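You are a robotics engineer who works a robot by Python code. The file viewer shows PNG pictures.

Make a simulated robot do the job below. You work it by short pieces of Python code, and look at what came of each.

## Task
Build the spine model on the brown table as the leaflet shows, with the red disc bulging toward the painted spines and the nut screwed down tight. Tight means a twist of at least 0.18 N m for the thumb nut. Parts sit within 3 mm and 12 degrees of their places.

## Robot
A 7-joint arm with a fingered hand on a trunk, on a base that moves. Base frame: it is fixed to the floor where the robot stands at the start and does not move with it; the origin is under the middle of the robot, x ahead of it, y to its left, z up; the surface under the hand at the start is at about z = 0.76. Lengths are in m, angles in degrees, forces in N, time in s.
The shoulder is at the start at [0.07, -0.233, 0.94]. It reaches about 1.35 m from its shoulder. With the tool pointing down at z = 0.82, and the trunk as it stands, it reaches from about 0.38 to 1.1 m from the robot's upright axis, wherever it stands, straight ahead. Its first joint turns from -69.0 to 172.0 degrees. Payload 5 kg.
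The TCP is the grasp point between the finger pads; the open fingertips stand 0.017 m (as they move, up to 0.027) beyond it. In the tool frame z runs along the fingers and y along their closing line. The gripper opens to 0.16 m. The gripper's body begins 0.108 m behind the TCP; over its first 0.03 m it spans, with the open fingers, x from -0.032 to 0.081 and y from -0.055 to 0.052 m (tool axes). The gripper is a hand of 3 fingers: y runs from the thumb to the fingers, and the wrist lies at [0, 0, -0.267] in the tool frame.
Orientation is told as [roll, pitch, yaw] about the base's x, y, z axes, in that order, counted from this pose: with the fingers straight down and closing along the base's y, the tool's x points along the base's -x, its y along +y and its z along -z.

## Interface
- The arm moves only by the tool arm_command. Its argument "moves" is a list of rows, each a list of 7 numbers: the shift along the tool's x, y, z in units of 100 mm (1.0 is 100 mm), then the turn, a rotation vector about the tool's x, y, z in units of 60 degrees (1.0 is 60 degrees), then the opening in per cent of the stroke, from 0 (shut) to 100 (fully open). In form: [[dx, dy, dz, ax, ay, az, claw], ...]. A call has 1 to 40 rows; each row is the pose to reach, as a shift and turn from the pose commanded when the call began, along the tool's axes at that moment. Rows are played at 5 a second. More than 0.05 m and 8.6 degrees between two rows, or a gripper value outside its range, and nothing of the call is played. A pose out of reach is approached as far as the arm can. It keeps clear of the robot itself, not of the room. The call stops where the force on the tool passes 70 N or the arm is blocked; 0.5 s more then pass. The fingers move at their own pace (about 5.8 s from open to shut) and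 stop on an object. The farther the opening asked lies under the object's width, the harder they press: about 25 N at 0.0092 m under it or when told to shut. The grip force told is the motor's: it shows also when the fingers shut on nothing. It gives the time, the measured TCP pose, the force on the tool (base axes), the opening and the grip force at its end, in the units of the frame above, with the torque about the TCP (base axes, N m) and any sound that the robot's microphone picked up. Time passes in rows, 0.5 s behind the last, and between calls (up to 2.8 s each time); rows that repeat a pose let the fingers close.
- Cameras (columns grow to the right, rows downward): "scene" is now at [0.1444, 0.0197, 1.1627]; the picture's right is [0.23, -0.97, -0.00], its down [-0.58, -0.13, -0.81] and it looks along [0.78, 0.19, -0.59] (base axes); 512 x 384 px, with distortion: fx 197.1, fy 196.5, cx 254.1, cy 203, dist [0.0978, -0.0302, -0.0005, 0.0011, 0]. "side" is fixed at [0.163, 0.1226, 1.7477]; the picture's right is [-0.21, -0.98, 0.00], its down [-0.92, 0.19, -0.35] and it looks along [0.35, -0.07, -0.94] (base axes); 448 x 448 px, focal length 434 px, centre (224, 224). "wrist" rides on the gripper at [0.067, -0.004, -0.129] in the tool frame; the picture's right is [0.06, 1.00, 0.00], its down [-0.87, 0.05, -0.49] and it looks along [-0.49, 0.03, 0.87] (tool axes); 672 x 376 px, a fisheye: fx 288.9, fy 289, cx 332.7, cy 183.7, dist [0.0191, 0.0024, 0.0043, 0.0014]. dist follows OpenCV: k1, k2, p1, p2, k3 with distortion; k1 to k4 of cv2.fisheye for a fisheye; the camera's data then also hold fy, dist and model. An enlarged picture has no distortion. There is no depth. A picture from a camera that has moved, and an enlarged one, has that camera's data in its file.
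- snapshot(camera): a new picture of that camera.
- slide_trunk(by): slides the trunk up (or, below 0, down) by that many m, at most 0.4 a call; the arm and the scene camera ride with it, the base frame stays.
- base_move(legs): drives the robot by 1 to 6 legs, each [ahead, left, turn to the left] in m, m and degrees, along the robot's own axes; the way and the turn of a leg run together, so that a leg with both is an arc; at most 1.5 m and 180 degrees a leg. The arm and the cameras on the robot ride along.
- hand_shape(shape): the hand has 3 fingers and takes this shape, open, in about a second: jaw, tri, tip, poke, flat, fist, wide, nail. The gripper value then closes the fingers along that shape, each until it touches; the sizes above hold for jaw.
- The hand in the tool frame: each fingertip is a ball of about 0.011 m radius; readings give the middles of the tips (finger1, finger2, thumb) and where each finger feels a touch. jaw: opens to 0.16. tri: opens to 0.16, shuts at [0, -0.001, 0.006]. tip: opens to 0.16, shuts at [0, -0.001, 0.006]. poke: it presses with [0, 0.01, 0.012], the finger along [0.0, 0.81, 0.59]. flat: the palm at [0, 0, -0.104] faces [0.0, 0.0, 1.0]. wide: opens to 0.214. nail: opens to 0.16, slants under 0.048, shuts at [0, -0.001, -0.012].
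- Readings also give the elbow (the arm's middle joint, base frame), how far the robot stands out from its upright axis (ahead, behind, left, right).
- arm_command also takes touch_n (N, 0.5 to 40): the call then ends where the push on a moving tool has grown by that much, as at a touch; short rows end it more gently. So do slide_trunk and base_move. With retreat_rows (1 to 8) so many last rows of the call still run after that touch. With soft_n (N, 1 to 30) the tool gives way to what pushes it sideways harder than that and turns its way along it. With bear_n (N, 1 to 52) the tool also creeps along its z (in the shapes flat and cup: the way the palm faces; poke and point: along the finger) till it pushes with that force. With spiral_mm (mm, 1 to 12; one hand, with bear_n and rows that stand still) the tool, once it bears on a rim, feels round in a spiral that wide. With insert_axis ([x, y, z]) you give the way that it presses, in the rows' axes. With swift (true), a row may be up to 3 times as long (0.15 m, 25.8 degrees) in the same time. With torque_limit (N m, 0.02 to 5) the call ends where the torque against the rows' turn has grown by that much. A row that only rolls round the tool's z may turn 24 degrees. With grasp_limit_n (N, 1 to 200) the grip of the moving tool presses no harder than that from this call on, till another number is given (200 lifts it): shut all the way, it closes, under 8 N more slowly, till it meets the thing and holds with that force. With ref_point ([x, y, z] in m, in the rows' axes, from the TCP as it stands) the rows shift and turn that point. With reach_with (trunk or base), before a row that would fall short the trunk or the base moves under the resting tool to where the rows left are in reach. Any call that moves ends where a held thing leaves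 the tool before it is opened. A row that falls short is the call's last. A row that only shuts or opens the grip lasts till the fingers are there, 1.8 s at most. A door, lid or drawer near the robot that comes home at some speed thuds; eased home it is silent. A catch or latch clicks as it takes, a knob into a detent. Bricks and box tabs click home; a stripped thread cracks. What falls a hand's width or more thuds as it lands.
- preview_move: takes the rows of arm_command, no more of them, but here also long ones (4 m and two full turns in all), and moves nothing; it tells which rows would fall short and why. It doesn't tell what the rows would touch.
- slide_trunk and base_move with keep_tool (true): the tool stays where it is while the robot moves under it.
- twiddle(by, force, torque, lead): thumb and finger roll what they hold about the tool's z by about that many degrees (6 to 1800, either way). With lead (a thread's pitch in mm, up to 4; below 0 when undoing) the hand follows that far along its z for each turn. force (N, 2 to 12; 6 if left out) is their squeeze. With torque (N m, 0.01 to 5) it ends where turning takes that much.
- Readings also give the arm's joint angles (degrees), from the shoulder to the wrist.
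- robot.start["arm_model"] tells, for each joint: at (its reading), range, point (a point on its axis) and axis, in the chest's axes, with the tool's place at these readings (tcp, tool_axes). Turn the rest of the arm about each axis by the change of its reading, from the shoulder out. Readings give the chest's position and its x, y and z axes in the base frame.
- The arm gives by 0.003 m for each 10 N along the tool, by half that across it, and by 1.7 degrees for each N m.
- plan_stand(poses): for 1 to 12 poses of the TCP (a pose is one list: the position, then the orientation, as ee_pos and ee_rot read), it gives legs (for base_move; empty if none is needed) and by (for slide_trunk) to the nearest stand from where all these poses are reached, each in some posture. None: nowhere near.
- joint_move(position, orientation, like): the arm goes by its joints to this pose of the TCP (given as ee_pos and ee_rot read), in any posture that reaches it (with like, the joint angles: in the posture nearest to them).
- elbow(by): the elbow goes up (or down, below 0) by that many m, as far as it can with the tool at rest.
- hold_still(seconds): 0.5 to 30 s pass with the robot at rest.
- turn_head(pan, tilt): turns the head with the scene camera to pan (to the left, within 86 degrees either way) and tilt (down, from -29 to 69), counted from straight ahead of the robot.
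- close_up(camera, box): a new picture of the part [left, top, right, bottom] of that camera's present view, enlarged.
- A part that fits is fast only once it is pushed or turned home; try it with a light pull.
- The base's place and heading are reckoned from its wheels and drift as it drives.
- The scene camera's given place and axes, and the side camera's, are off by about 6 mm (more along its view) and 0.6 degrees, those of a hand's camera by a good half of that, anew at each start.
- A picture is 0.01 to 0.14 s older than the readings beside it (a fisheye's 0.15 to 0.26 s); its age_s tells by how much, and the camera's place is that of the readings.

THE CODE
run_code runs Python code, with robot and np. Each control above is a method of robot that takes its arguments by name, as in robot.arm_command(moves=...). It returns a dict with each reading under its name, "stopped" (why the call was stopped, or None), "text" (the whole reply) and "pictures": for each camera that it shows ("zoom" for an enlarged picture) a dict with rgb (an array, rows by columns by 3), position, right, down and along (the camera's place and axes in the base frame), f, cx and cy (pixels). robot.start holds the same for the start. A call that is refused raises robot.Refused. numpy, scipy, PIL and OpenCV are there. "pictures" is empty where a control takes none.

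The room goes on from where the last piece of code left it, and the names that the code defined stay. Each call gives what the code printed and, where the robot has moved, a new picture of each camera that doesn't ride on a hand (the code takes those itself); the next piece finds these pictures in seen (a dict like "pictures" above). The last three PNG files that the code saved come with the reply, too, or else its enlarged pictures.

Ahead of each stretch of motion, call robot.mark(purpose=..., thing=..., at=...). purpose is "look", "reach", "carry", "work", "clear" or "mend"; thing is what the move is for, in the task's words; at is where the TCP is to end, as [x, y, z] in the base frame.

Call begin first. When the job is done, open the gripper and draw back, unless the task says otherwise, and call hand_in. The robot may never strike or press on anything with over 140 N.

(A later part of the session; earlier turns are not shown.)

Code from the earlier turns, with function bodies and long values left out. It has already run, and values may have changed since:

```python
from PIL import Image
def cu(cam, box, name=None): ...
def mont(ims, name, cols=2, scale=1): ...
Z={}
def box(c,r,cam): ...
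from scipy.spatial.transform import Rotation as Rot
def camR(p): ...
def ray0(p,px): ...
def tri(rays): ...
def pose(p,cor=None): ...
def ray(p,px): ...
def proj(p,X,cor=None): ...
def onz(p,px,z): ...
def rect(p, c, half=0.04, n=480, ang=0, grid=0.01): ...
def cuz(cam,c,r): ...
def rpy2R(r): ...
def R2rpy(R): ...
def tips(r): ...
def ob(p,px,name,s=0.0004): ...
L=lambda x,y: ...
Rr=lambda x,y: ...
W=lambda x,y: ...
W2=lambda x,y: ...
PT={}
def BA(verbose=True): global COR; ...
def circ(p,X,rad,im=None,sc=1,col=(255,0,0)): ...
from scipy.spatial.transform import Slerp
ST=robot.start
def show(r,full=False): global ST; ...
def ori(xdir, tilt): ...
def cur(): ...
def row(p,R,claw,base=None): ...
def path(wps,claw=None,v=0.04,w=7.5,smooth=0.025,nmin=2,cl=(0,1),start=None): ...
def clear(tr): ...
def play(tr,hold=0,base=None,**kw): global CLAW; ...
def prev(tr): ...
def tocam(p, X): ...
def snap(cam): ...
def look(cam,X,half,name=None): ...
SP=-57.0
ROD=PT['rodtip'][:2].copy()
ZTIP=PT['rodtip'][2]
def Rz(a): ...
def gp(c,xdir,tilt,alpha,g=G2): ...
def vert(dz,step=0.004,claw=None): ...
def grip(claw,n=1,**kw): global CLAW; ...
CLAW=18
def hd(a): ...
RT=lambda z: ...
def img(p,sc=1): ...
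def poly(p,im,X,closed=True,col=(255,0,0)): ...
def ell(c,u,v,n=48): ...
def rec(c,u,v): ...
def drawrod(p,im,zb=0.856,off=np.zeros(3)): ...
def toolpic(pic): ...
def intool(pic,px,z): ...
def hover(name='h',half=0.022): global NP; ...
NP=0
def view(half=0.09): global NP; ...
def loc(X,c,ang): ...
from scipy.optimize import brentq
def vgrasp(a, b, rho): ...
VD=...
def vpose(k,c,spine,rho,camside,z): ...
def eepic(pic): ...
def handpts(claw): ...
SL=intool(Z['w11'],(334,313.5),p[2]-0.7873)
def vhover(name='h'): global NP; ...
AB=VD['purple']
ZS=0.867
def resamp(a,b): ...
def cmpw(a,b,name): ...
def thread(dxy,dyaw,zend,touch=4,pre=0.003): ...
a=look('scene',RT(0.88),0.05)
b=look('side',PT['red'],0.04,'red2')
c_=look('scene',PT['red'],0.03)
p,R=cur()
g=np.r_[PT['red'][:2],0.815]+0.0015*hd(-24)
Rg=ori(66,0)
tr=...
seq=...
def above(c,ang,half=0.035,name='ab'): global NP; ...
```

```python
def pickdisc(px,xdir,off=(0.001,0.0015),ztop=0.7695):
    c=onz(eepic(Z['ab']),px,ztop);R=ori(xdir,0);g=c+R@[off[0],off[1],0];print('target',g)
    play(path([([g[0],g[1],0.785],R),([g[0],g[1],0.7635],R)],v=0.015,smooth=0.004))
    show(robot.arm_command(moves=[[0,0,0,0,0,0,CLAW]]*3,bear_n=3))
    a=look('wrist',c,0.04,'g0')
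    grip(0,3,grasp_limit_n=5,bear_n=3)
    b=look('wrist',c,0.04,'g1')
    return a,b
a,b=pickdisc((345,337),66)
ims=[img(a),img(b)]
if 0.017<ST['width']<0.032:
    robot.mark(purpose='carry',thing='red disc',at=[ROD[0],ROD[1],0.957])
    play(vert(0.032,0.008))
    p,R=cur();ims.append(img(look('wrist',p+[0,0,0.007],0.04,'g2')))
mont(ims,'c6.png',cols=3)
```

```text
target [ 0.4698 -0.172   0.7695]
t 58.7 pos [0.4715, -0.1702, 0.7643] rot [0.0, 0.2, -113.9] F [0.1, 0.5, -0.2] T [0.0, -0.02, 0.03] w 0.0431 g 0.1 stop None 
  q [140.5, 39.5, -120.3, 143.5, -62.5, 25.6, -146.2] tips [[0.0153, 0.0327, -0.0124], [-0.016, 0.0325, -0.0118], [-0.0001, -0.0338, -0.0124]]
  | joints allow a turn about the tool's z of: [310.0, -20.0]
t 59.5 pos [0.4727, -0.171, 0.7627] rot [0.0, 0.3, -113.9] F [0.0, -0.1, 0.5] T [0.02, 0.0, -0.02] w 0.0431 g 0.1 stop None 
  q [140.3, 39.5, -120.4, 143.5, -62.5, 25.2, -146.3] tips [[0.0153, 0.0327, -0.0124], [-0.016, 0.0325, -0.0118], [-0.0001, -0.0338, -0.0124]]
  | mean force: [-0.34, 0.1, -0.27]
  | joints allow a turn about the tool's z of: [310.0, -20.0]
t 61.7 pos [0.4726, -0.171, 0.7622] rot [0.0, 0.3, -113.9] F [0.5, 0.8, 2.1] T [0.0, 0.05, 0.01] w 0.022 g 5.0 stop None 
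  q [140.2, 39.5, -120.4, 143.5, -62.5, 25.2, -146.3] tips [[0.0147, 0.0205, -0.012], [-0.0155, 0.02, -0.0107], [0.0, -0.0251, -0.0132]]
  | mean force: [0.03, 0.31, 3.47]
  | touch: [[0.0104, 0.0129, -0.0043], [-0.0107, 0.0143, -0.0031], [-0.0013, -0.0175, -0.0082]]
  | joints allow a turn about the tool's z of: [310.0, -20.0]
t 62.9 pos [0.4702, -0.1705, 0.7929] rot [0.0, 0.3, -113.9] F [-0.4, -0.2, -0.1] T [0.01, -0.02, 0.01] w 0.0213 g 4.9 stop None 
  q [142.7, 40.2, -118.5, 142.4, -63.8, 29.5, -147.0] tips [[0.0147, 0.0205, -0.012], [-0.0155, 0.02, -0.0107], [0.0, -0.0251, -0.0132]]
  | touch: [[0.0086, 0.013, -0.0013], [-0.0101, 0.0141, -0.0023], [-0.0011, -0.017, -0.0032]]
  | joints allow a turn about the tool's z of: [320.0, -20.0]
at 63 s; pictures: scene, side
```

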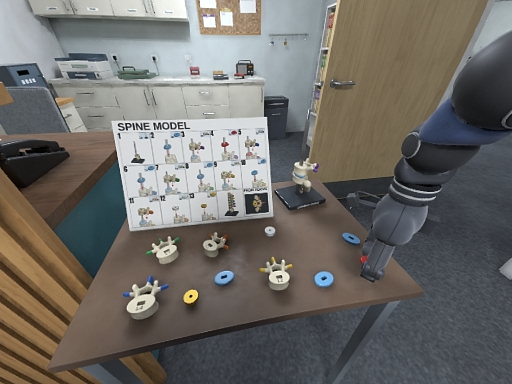

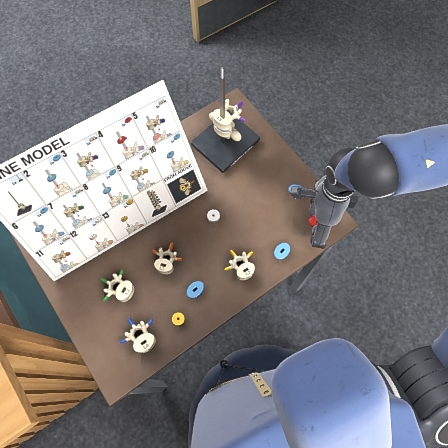

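View /workdir/runs/start0/c6.png

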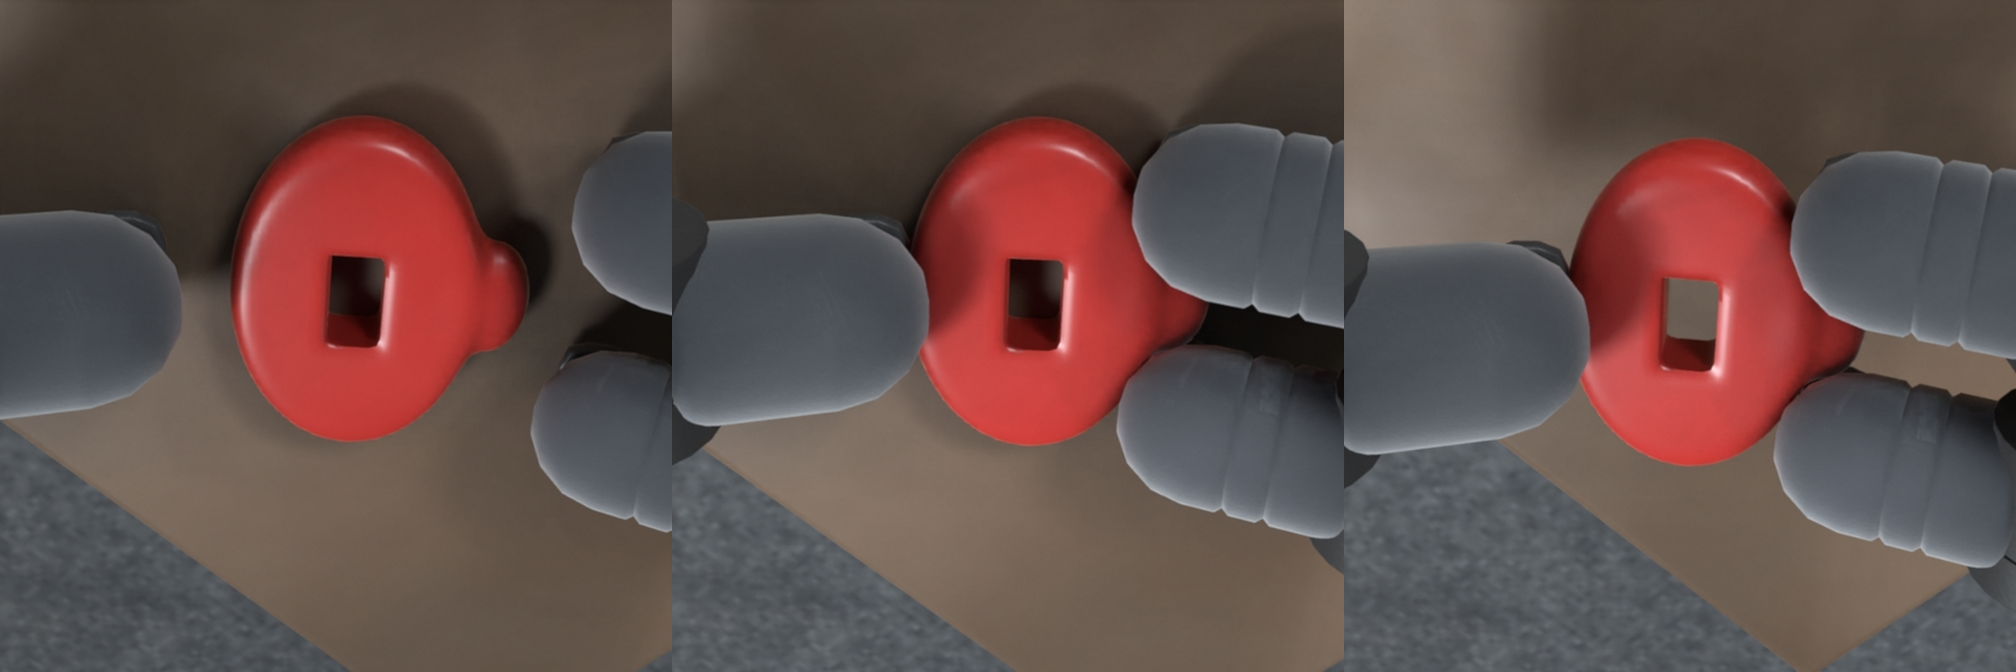

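```python
EST=None
def base():
    p,R=cur()
    if EST is None: return p,R
    pe,Re=EST
    dR=Rot.from_matrix(Re.T@R).as_rotvec()
    if np.degrees(np.linalg.norm(dR))>1.5: return p,R
    return (pe+0.5*(p-pe) if np.linalg.norm(p-pe)<0.004 else p),Re@Rot.from_rotvec(0.35*dR).as_matrix()
def go(tr,**kw):
    global EST
    r=play(tr,base=base(),**kw);EST=(tr[-1][0],tr[-1][1]);return r
EST=(cur()[0],ori(66,0))
SL=intool(Z['g2'],(347,325),-0.007)
u=intool(Z['g2'],(349,279),-0.007)-intool(Z['g2'],(344.5,370),-0.007);ya=-np.degrees(np.arctan2(u[1],u[0]));print(SL,ya)
Rv=ori(SP+90-ya,0);HP=0.0095
tgt=RT(ZTIP+HP+0.005)-Rv@SL
p,R=cur()
tr=path([([0.66,-0.06,1.08],ori(40,0)),(tgt+[0,0,0.02],Rv),(tgt,Rv)],v=0.032,smooth=0.018)
if prev(tr):
    go(tr);print(tgt);hover()
```

```text
[-0.0009 -0.0017 -0.007 ] 0.5173917795771372
17 rows; clear rod/leaflet/table [0.0097 0.0966 0.0411] reach ok
t 66.7 pos [0.7427, -0.0006, 1.0625] rot [0.1, 0.1, -147.4] F [0.6, 0.2, -0.9] T [-0.05, 0.0, -0.04] w 0.0213 g 5.2 stop None 
  q [149.7, 7.5, -129.0, 84.9, -71.6, 60.4, -146.7] tips [[0.0147, 0.0205, -0.012], [-0.0155, 0.02, -0.0107], [0.0, -0.0251, -0.0132]]
  | touch: [[0.0094, 0.0131, -0.0019], [-0.0093, 0.0139, -0.0016], [-0.0007, -0.0165, -0.0033]]
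  | joints allow a turn about the tool's z of: [320.0, -40.0]
[0.7409 0.0006 1.0629]
at 67 s; pictures: scene, side, h7.png, hd7.png
```

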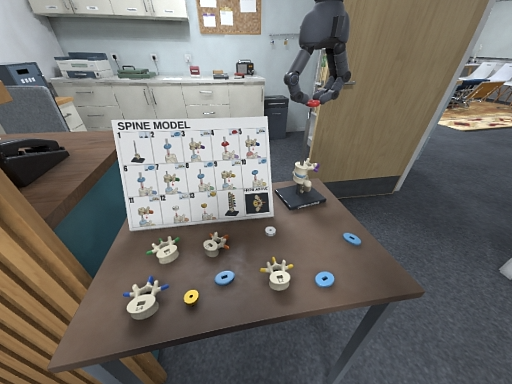

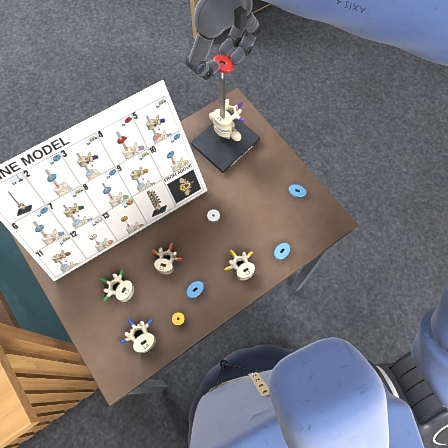

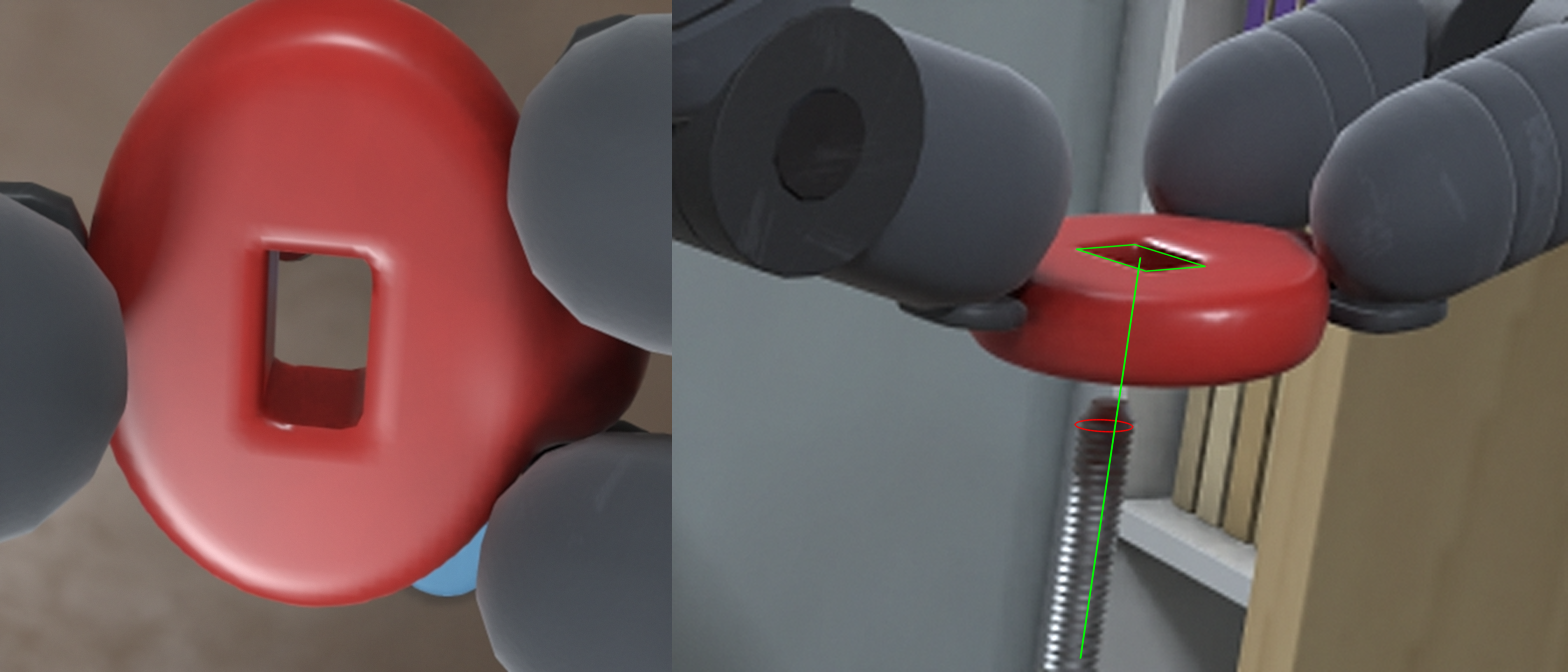

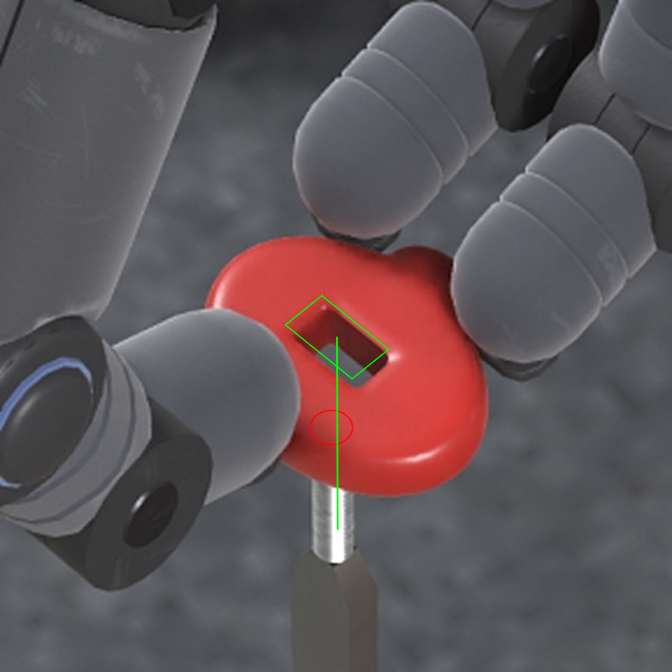

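```python
def thread(dxy,dyaw,zend,touch=4,pre=0.001):
    global EST
    p,R=base();zend+=p[2]-cur()[0][2];c=p+R@SL;R2=Rz(dyaw)@R;q=c+dxy-R2@SL
    zs=[p[2]-pre,p[2]-pre-0.002]+list(np.linspace(p[2]-pre-0.002,zend,int(np.ceil((p[2]-pre-0.002-zend)/0.005))+1)[1:])
    return go([(np.r_[q[:2],z],R2,CLAW) for z in zs],touch_n=touch)
s=intool(Z['hw'],(318,340),-0.007);t_=intool(Z['hw'],(292,235),0.007);d=cur()[1]@((t_-s)*[1,1,0]);print(s,t_,d)
assert np.linalg.norm(d)<0.003
thread(d,0,0.957)
view(0.11)
```

```text
[-0.0008 -0.0018 -0.007 ] [-0.0002 -0.004   0.007 ] [-0.0007  0.0021 -0.    ]
t 69.8 pos [0.7404, 0.0029, 1.0146] rot [0.1, 0.1, -147.2] F [0.8, -0.4, -0.2] T [-0.01, 0.01, 0.01] w 0.0213 g 4.8 stop stopped in row 13: the force on the tool changed by as much as was asked; the commanded pose now lies on the row's line, as far along as the tool got 
  q [146.5, 9.9, -126.2, 89.3, -69.1, 55.0, -141.3] tips [[0.0147, 0.0205, -0.012], [-0.0155, 0.02, -0.0107], [-0.0006, -0.0244, -0.0132]]
  | touch: [[0.009, 0.0142, -0.0023], [-0.0098, 0.0141, -0.0021], [-0.0008, -0.0167, -0.0034]]
  | joints allow a turn about the tool's z of: [320.0, -50.0]
  | stopped in row 13: the force on the tool changed by as much as was asked; the commanded pose now lies on the row's line, as far along as the tool got
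at 70 s; pictures: scene, side, v8.png
```

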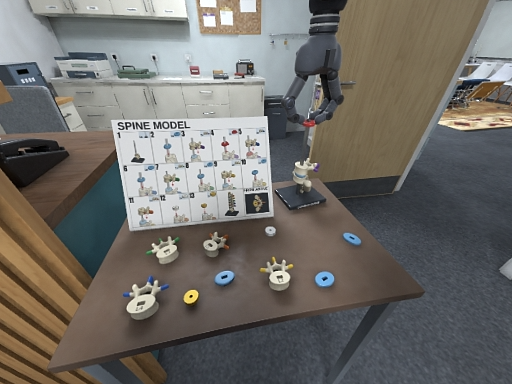

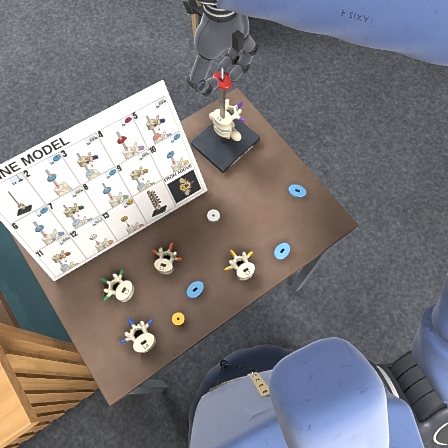

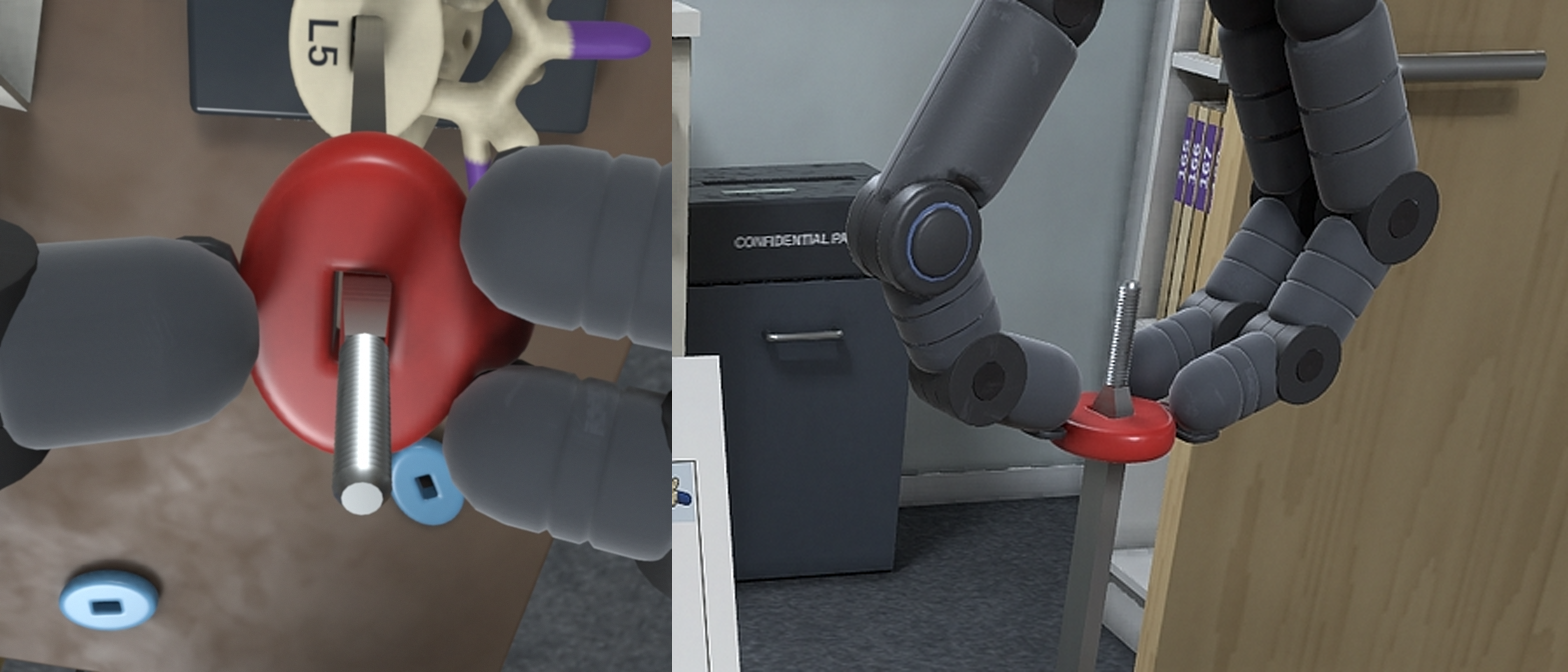

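```python
thread(0.0006*hd(320),0,0.957,touch=6)
if abs(ST['ee_pos'][2]-0.957)<0.004:
    robot.mark(purpose='clear',thing='red disc',at=list(cur()[0]+0.07*hd(213)))
    grip(27,1)
a=look('scene',RT(0.9),0.05);b=look('side',PT['blueV'],0.07,'L4d')
mont([img(a,1.5),rect(b,PT['blueV'],0.06,576,24)],'c7.png',cols=2)
```

```text
t 72.8 pos [0.7414, 0.0019, 0.9571] rot [0.1, 0.2, -147.3] F [-2.0, -3.1, 1.4] T [-0.02, 0.03, 0.01] w 0.022 g 5.3 stop None 
  q [142.7, 11.8, -124.5, 93.5, -66.6, 49.5, -136.6] tips [[0.0147, 0.0205, -0.012], [-0.015, 0.0217, -0.0121], [-0.0001, -0.0254, -0.0128]]
  | touch: [[0.0095, 0.0135, -0.0015], [-0.0093, 0.0145, -0.0024], [-0.0019, -0.017, -0.0025]]
  | joints allow a turn about the tool's z of: [310.0, -50.0]
t 73.9 pos [0.7414, 0.0019, 0.9568] rot [0.2, 0.2, -147.3] F [0.3, -0.4, -0.6] T [-0.03, -0.03, -0.01] w 0.0457 g 0.1 stop None 
  q [142.7, 11.9, -124.5, 93.6, -66.6, 49.4, -136.7] tips [[0.0155, 0.0315, -0.0107], [-0.0152, 0.0321, -0.0108], [0.0002, -0.0337, -0.0128]]
  | mean force: [-0.35, -1.09, 0.35]
  | joints allow a turn about the tool's z of: [310.0, -50.0]
at 74 s; pictures: scene, side, c7.png
```

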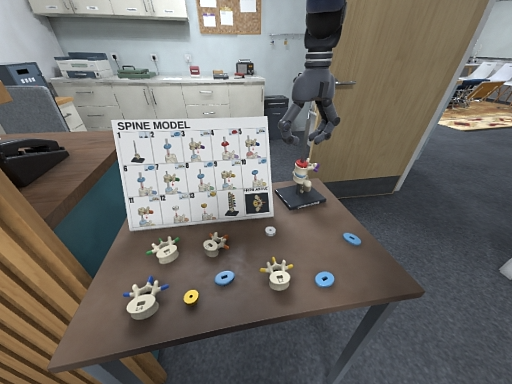

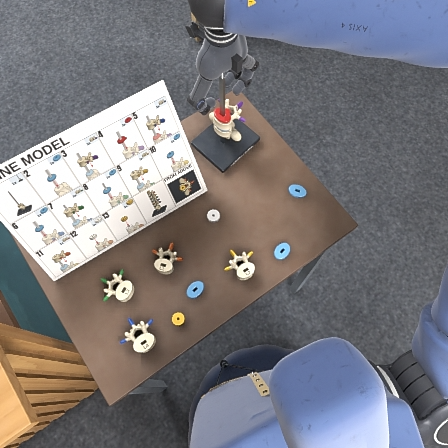

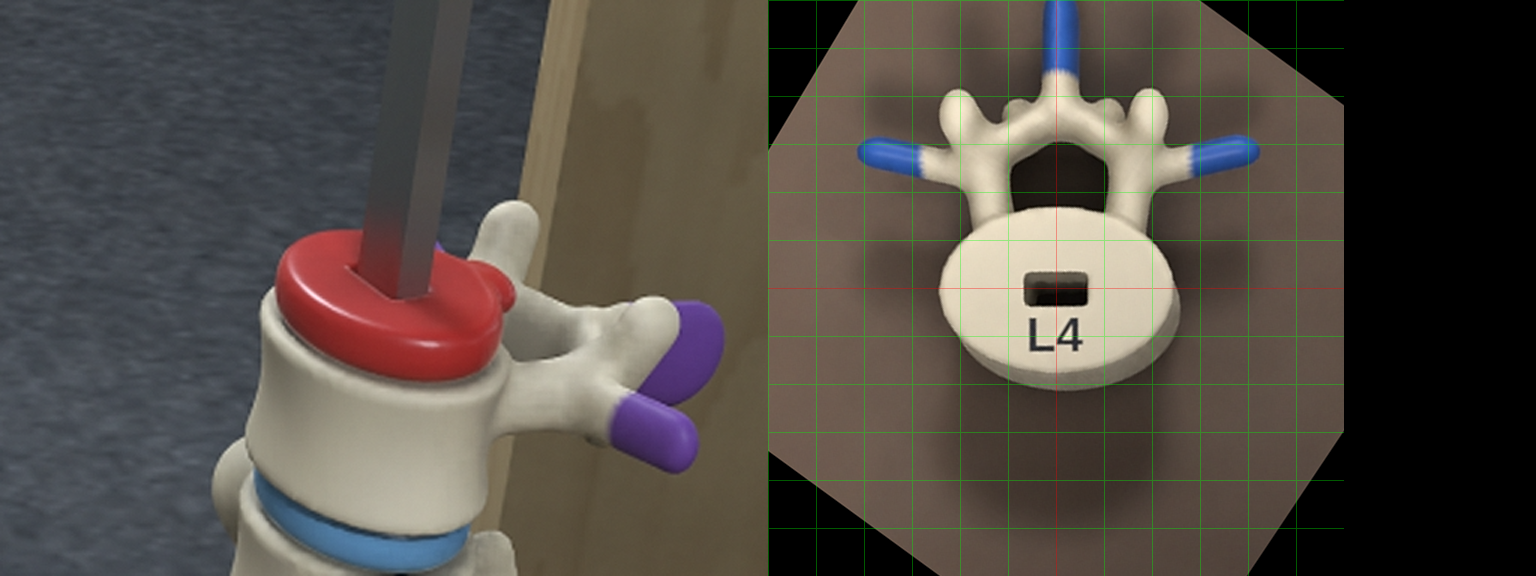

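```python
g,Rg=vpose('blueV',PT['blueV'],24,11,'spine',0.825)
p,R=base()
tr=path([(p+0.04*hd(213)+[0,0,0.012],R),(p+0.13*hd(205)+[0,0,0.016],R),((0.45,0.08,0.92),ori(20,0)),(g+[0.01,-0.01,0.035],Rg),(g,Rg)],claw=33,v=0.04,smooth=0.018,start=base())
if prev(tr) and clear(tr).min()>0.003:
    robot.mark(purpose='reach',thing='blue vertebra',at=[g[0],g[1],0.765])
    go(tr);print(g);above(PT['blueV'],24,0.048)
```

```text
18 rows; clear rod/leaflet/table [0.0074 0.0574 0.065 ] reach ok
t 78.4 pos [0.2867, 0.2743, 0.8247] rot [0.0, 0.1, -167.1] F [0.5, -0.4, -0.5] T [0.0, -0.02, 0.0] w 0.0522 g 0.0 stop None 
  q [139.5, -8.8, -88.5, 123.2, -53.1, 34.9, -48.3] tips [[0.0151, 0.0372, -0.0082], [-0.0147, 0.0369, -0.0085], [-0.0004, -0.0376, -0.0083]]
  | joints allow a turn about the tool's z of: [220.0, -130.0]
[0.2865 0.2736 0.825 ]
at 78 s; pictures: scene, side, ab9.png
```

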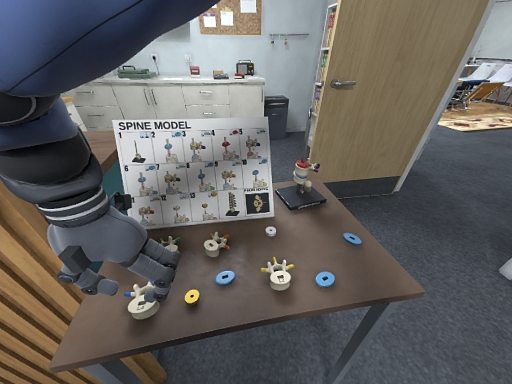

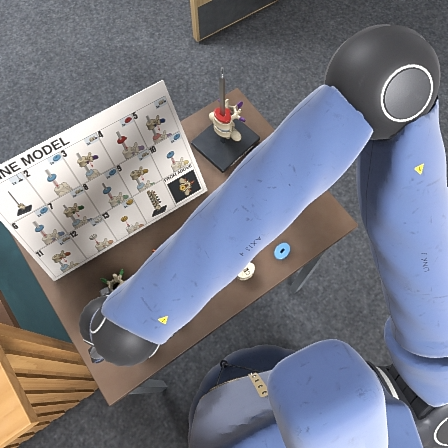

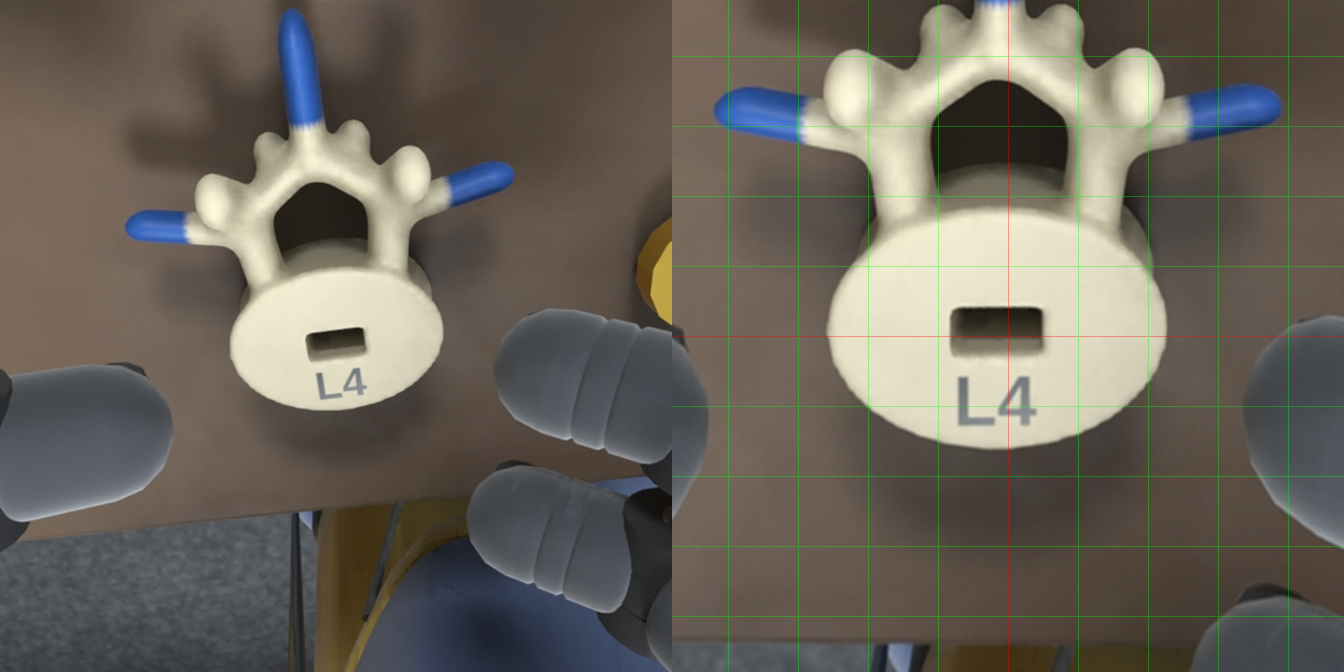

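```python
o,d=ray(toolpic(Z['w11']),(609,207));kn=o+d*(0.0275-o[0])/d[0];print('knuckle',kn)
def knuck(g,R,w):
    return [g+R@[x,sg*(kn[1]+(w-0.0408)/2),kn[2]] for x,sg in((0.015,1),(-0.015,1),(0,-1))]
def cyl(X,c,r): return np.hypot(max(0,np.linalg.norm((X-c)[:2])-r),max(0,X[2]-c[2]))
c=onz(eepic(Z['ab']),(336.5,344),0.786);print(c,PT['nut'])
g,Rg=vpose('blueV',c,24.3,11,'spine',0.7665)
cl=min(cyl(k,PT['nut'],0.014) for k in knuck(g,Rg,0.05))-0.0125;print('clear',cl)
def pickv(g,Rg,claw,c):
    go(path([(g+[0,0,0.035],Rg),(g,Rg)],claw=claw,v=0.015,smooth=0.005,start=base(),cl=(0,0.5)));print(g)
    a=look('wrist',c,0.06,'g0')
    if not ST['stopped'] and 'touch' not in ST: grip(0,2,grasp_limit_n=10)
    b=look('wrist',c,0.06,'g1')
    global NP;NP+=1
    mont([img(a),img(b)],f'g{NP}.png')
if cl>0.002: pickv(g,Rg,31,c)
```

```text
knuckle [ 0.0275  0.0536 -0.0259]
[0.2847 0.2722 0.786 ] [0.321  0.1905 0.7759]
clear 0.012089230489111594
t 80.1 pos [0.2874, 0.2764, 0.7685] rot [0.0, 0.1, -167.1] F [0.1, 0.3, 0.4] T [-0.01, -0.03, 0.01] w 0.0495 g 0.0 stop None 
  q [136.0, -12.1, -91.5, 124.7, -52.3, 28.7, -46.8] tips [[0.0147, 0.0346, -0.0097], [-0.0144, 0.035, -0.0107], [0.0003, -0.0369, -0.0118]]
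  | joints allow a turn about the tool's z of: [220.0, -120.0]
[0.2861 0.275  0.7665]
t 81.3 pos [0.2874, 0.2764, 0.7684] rot [0.0, 0.1, -167.1] F [-0.7, 0.3, -0.2] T [0.0, -0.02, -0.02] w 0.0382 g 10.2 stop None 
  q [136.0, -12.0, -91.5, 124.7, -52.3, 28.7, -46.8] tips [[0.0153, 0.0289, -0.0122], [-0.0148, 0.0296, -0.0117], [0.0004, -0.0299, -0.0141]]
  | mean force: [-0.07, 0.1, 0.15]
  | touch: [[0.0091, 0.0232, -0.011], [-0.0087, 0.0242, -0.0091], [-0.0014, -0.0209, -0.0137]]
  | joints allow a turn about the tool's z of: [220.0, -120.0]
at 81 s; pictures: scene, side, g10.png
```

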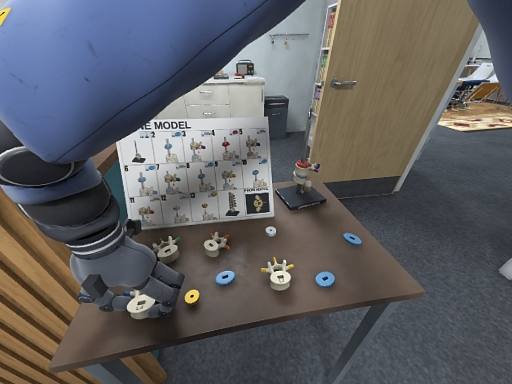

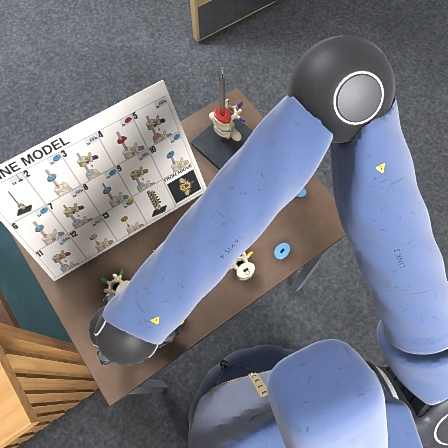

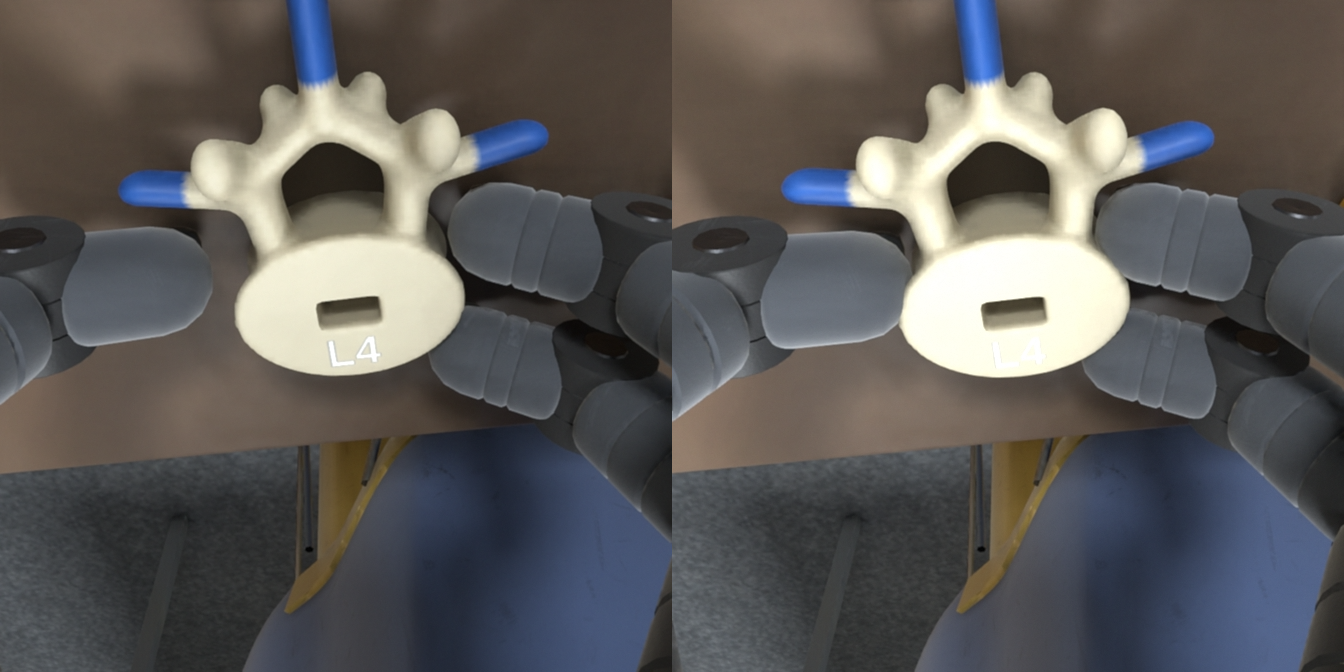

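```python
def carryv(k,px,lt,rt,ends,vias,thing,camside='spine'):
    global SL,HP,AB
    AB=VD[k];HP=0.0255
    f=lambda z:np.linalg.norm(intool(Z['g1'],ends[0],z)-intool(Z['g1'],ends[1],z))-2*AB[0]/1000
    zs=brentq(f,-0.04,0)-0.001;zt=0.5*(zs+cur()[0][2]-0.787)
    SL=intool(Z['g1'],px,zt)
    u=intool(Z['g1'],rt,zt+0.007)-intool(Z['g1'],lt,zt+0.007);rho=np.degrees(np.arctan2(u[0],u[1]));print(SL,zs,rho)
    Rv=ori(SP-rho+(0 if camside=='spine' else 180),0)
    tgt=RT(ZTIP+HP+0.008)-Rv@SL
    p,R=base();sl=Slerp([0,1],Rot.from_matrix([R,Rv]))
    tr=path([(p+[0,0,0.07],R)]+[(q,sl(a).as_matrix()) for q,a in vias]+[(tgt+[0,0,0.02],Rv),(tgt,Rv)],v=0.038,smooth=0.02,start=base())
    if prev(tr) and clear(tr).min()>0.005:
        robot.mark(purpose='carry',thing=thing,at=[tgt[0],tgt[1],max(0.957,ZS+0.006)])
        go(tr);print(tgt);vhover()
print(np.linalg.norm(intool(Z['w11'],(219,312),-0.021)-intool(Z['w11'],(449,296),-0.021)))
ZS=0.901
carryv('blueV',(342,313.5),(110,188),(542,134),((229,314),(458,294)),[((0.47,0.10,1.0),0.5),((0.62,0.02,1.085),0.9)],'blue vertebra')
```

```text
0.05066500970394911
[-0.0024  0.0029 -0.0193] -0.020006842309606143 10.983252012573876
21 rows; clear rod/leaflet/table [0.0165 0.1122 0.0195] reach ok
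t 86.7 pos [0.7437, 0.0009, 1.0685] rot [0.0, -0.1, 111.9] F [-0.1, -1.0, 0.5] T [0.0, -0.03, -0.01] w 0.0383 g 10.0 stop None 
  q [148.9, 7.4, -127.8, 83.6, -74.3, 60.2, -47.7] tips [[0.0153, 0.0289, -0.0122], [-0.0148, 0.0296, -0.0117], [0.0004, -0.0299, -0.0141]]
  | touch: [[0.0091, 0.0241, -0.0094], [-0.0088, 0.0241, -0.0086], [-0.001, -0.0201, -0.0142]]
  | joints allow a turn about the tool's z of: [220.0, -140.0]
[0.7429 0.0004 1.0696]
at 87 s; pictures: scene, side, hw11.png, hs11.png
```

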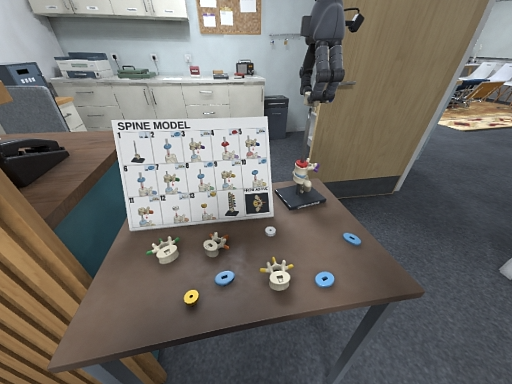

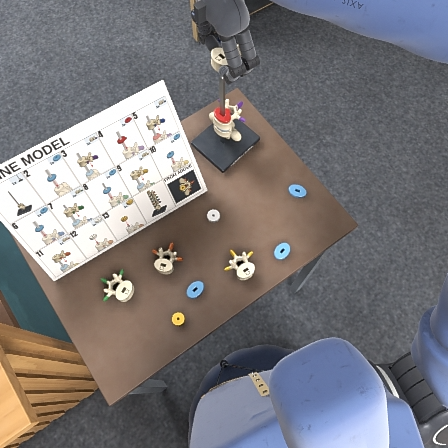

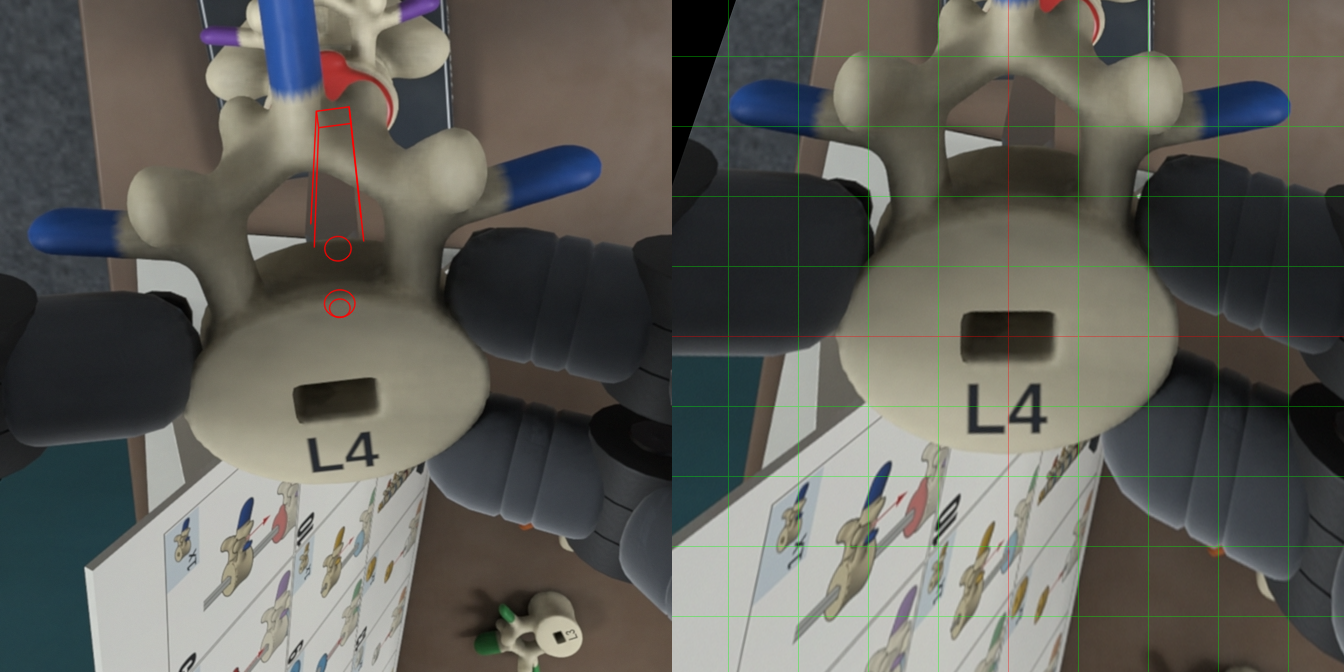

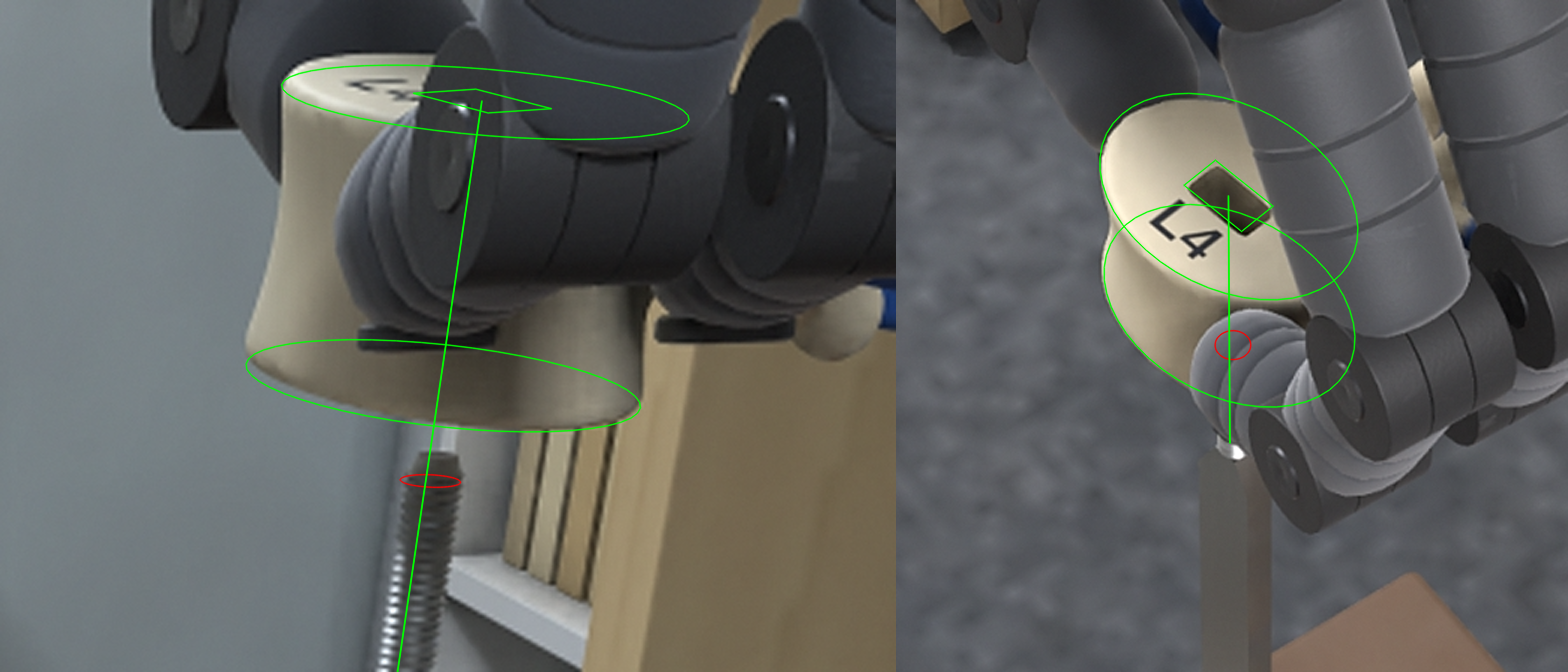

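```python
thread(-0.0002*hd(33)+0.0003*hd(303),0,0.956,touch=5)
if abs(ST['ee_pos'][2]-0.956)<0.004:
    robot.mark(purpose='clear',thing='blue vertebra',at=list(cur()[0]+0.07*hd(293)))
    grip(34,1)
    a=look('scene',RT(0.91),0.06);b=look('side',PT['b2'],0.04)
    mont([img(a,1.5),rect(b,PT['b2'],0.036,576,-34)],'c8.png',cols=2)
else: view(0.11)
```

```text
t 91.9 pos [0.7434, 0.0, 0.9561] rot [0.0, 0.0, 111.9] F [-1.1, 0.9, -0.6] T [0.0, 0.0, -0.03] w 0.0383 g 10.0 stop None 
  q [141.8, 12.4, -123.4, 93.3, -68.3, 48.7, -36.7] tips [[0.0153, 0.0289, -0.0122], [-0.0148, 0.0296, -0.0117], [-0.0002, -0.0291, -0.0128]]
  | touch: [[0.009, 0.0233, -0.0078], [-0.0093, 0.0238, -0.0073], [-0.0012, -0.021, -0.0132]]
  | joints allow a turn about the tool's z of: [210.0, -150.0]
t 93.2 pos [0.7434, -0.0002, 0.9565] rot [0.0, -0.1, 111.9] F [0.7, -1.0, 0.0] T [-0.02, 0.01, 0.01] w 0.0533 g 0.1 stop None 
  q [141.8, 12.4, -123.4, 93.3, -68.3, 48.8, -36.7] tips [[0.0145, 0.037, -0.0061], [-0.0151, 0.038, -0.007], [-0.0002, -0.0389, -0.0074]]
  | mean force: [-0.05, 0.35, -0.41]
  | joints allow a turn about the tool's z of: [210.0, -150.0]
at 93 s; pictures: scene, side, c8.png
```

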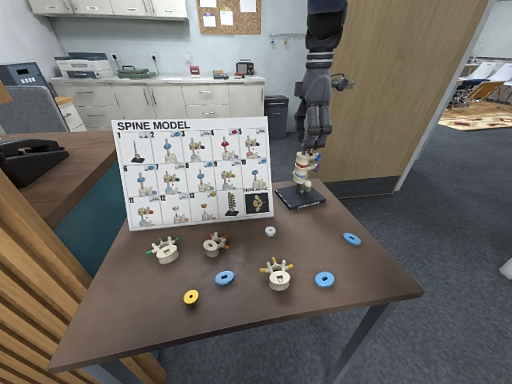

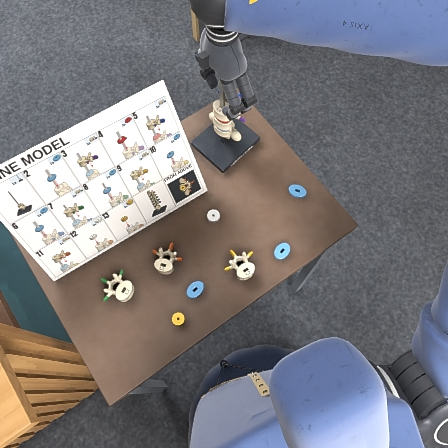

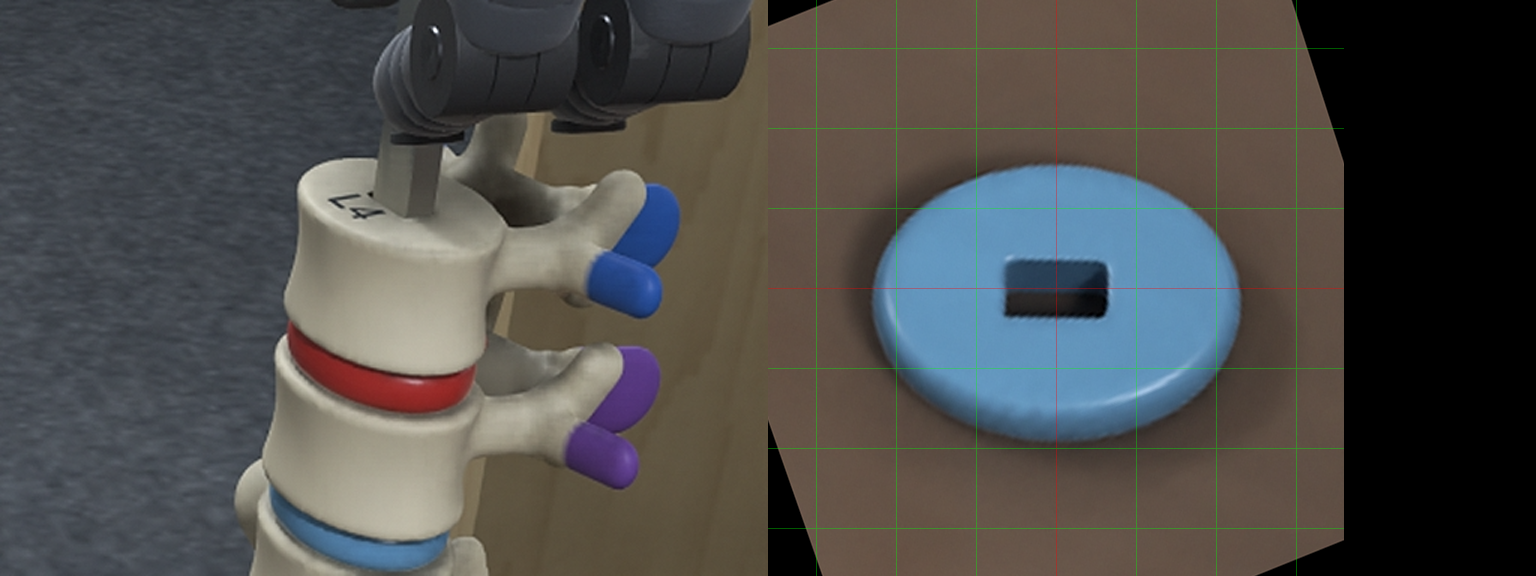

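```python
def todisc(k,xdir,vias):
    Rg=ori(xdir,0);g=np.r_[PT[k][:2],0.815]+Rg@[0.001,0.0015,0]
    p,R=base();sl=Slerp([0,1],Rot.from_matrix([R,Rg]))
    tr=path([(q,sl(a).as_matrix()) for q,a in vias]+[(g+[0.01,0,0.035],Rg),(g,Rg)],claw=26,v=0.038,smooth=0.015,start=base(),cl=(0.4,0.9))
    if prev(tr) and clear(tr).min()>0.002:
        robot.mark(purpose='reach',thing='blue disc',at=[g[0],g[1],0.761])
        go(tr);print(g);above(PT[k],xdir,0.0336)
p,R=base()
todisc('b2',235.5,[(p+0.025*hd(292)+[0,0,0.018],0),(p+0.09*hd(280)+[0,0,0.022],0.1),((0.66,-0.14,0.95),0.5)])
```

```text
13 rows; clear rod/leaflet/table [0.0102 0.1001 0.055 ] reach ok
t 96.2 pos [0.5671, -0.1539, 0.8155] rot [-0.2, 0.1, 55.9] F [1.2, -0.2, 0.5] T [0.0, 0.03, 0.01] w 0.0414 g 0.1 stop None 
  q [138.7, 36.3, -118.1, 129.4, -68.4, 30.8, 33.5] tips [[0.0149, 0.0302, -0.0116], [-0.0152, 0.0324, -0.0126], [-0.0001, -0.0331, -0.0141]]
  | joints allow a turn about the tool's z of: [140.0, -210.0]
[ 0.5678 -0.1531  0.815 ]
at 96 s; pictures: scene, side, ab12.png
```

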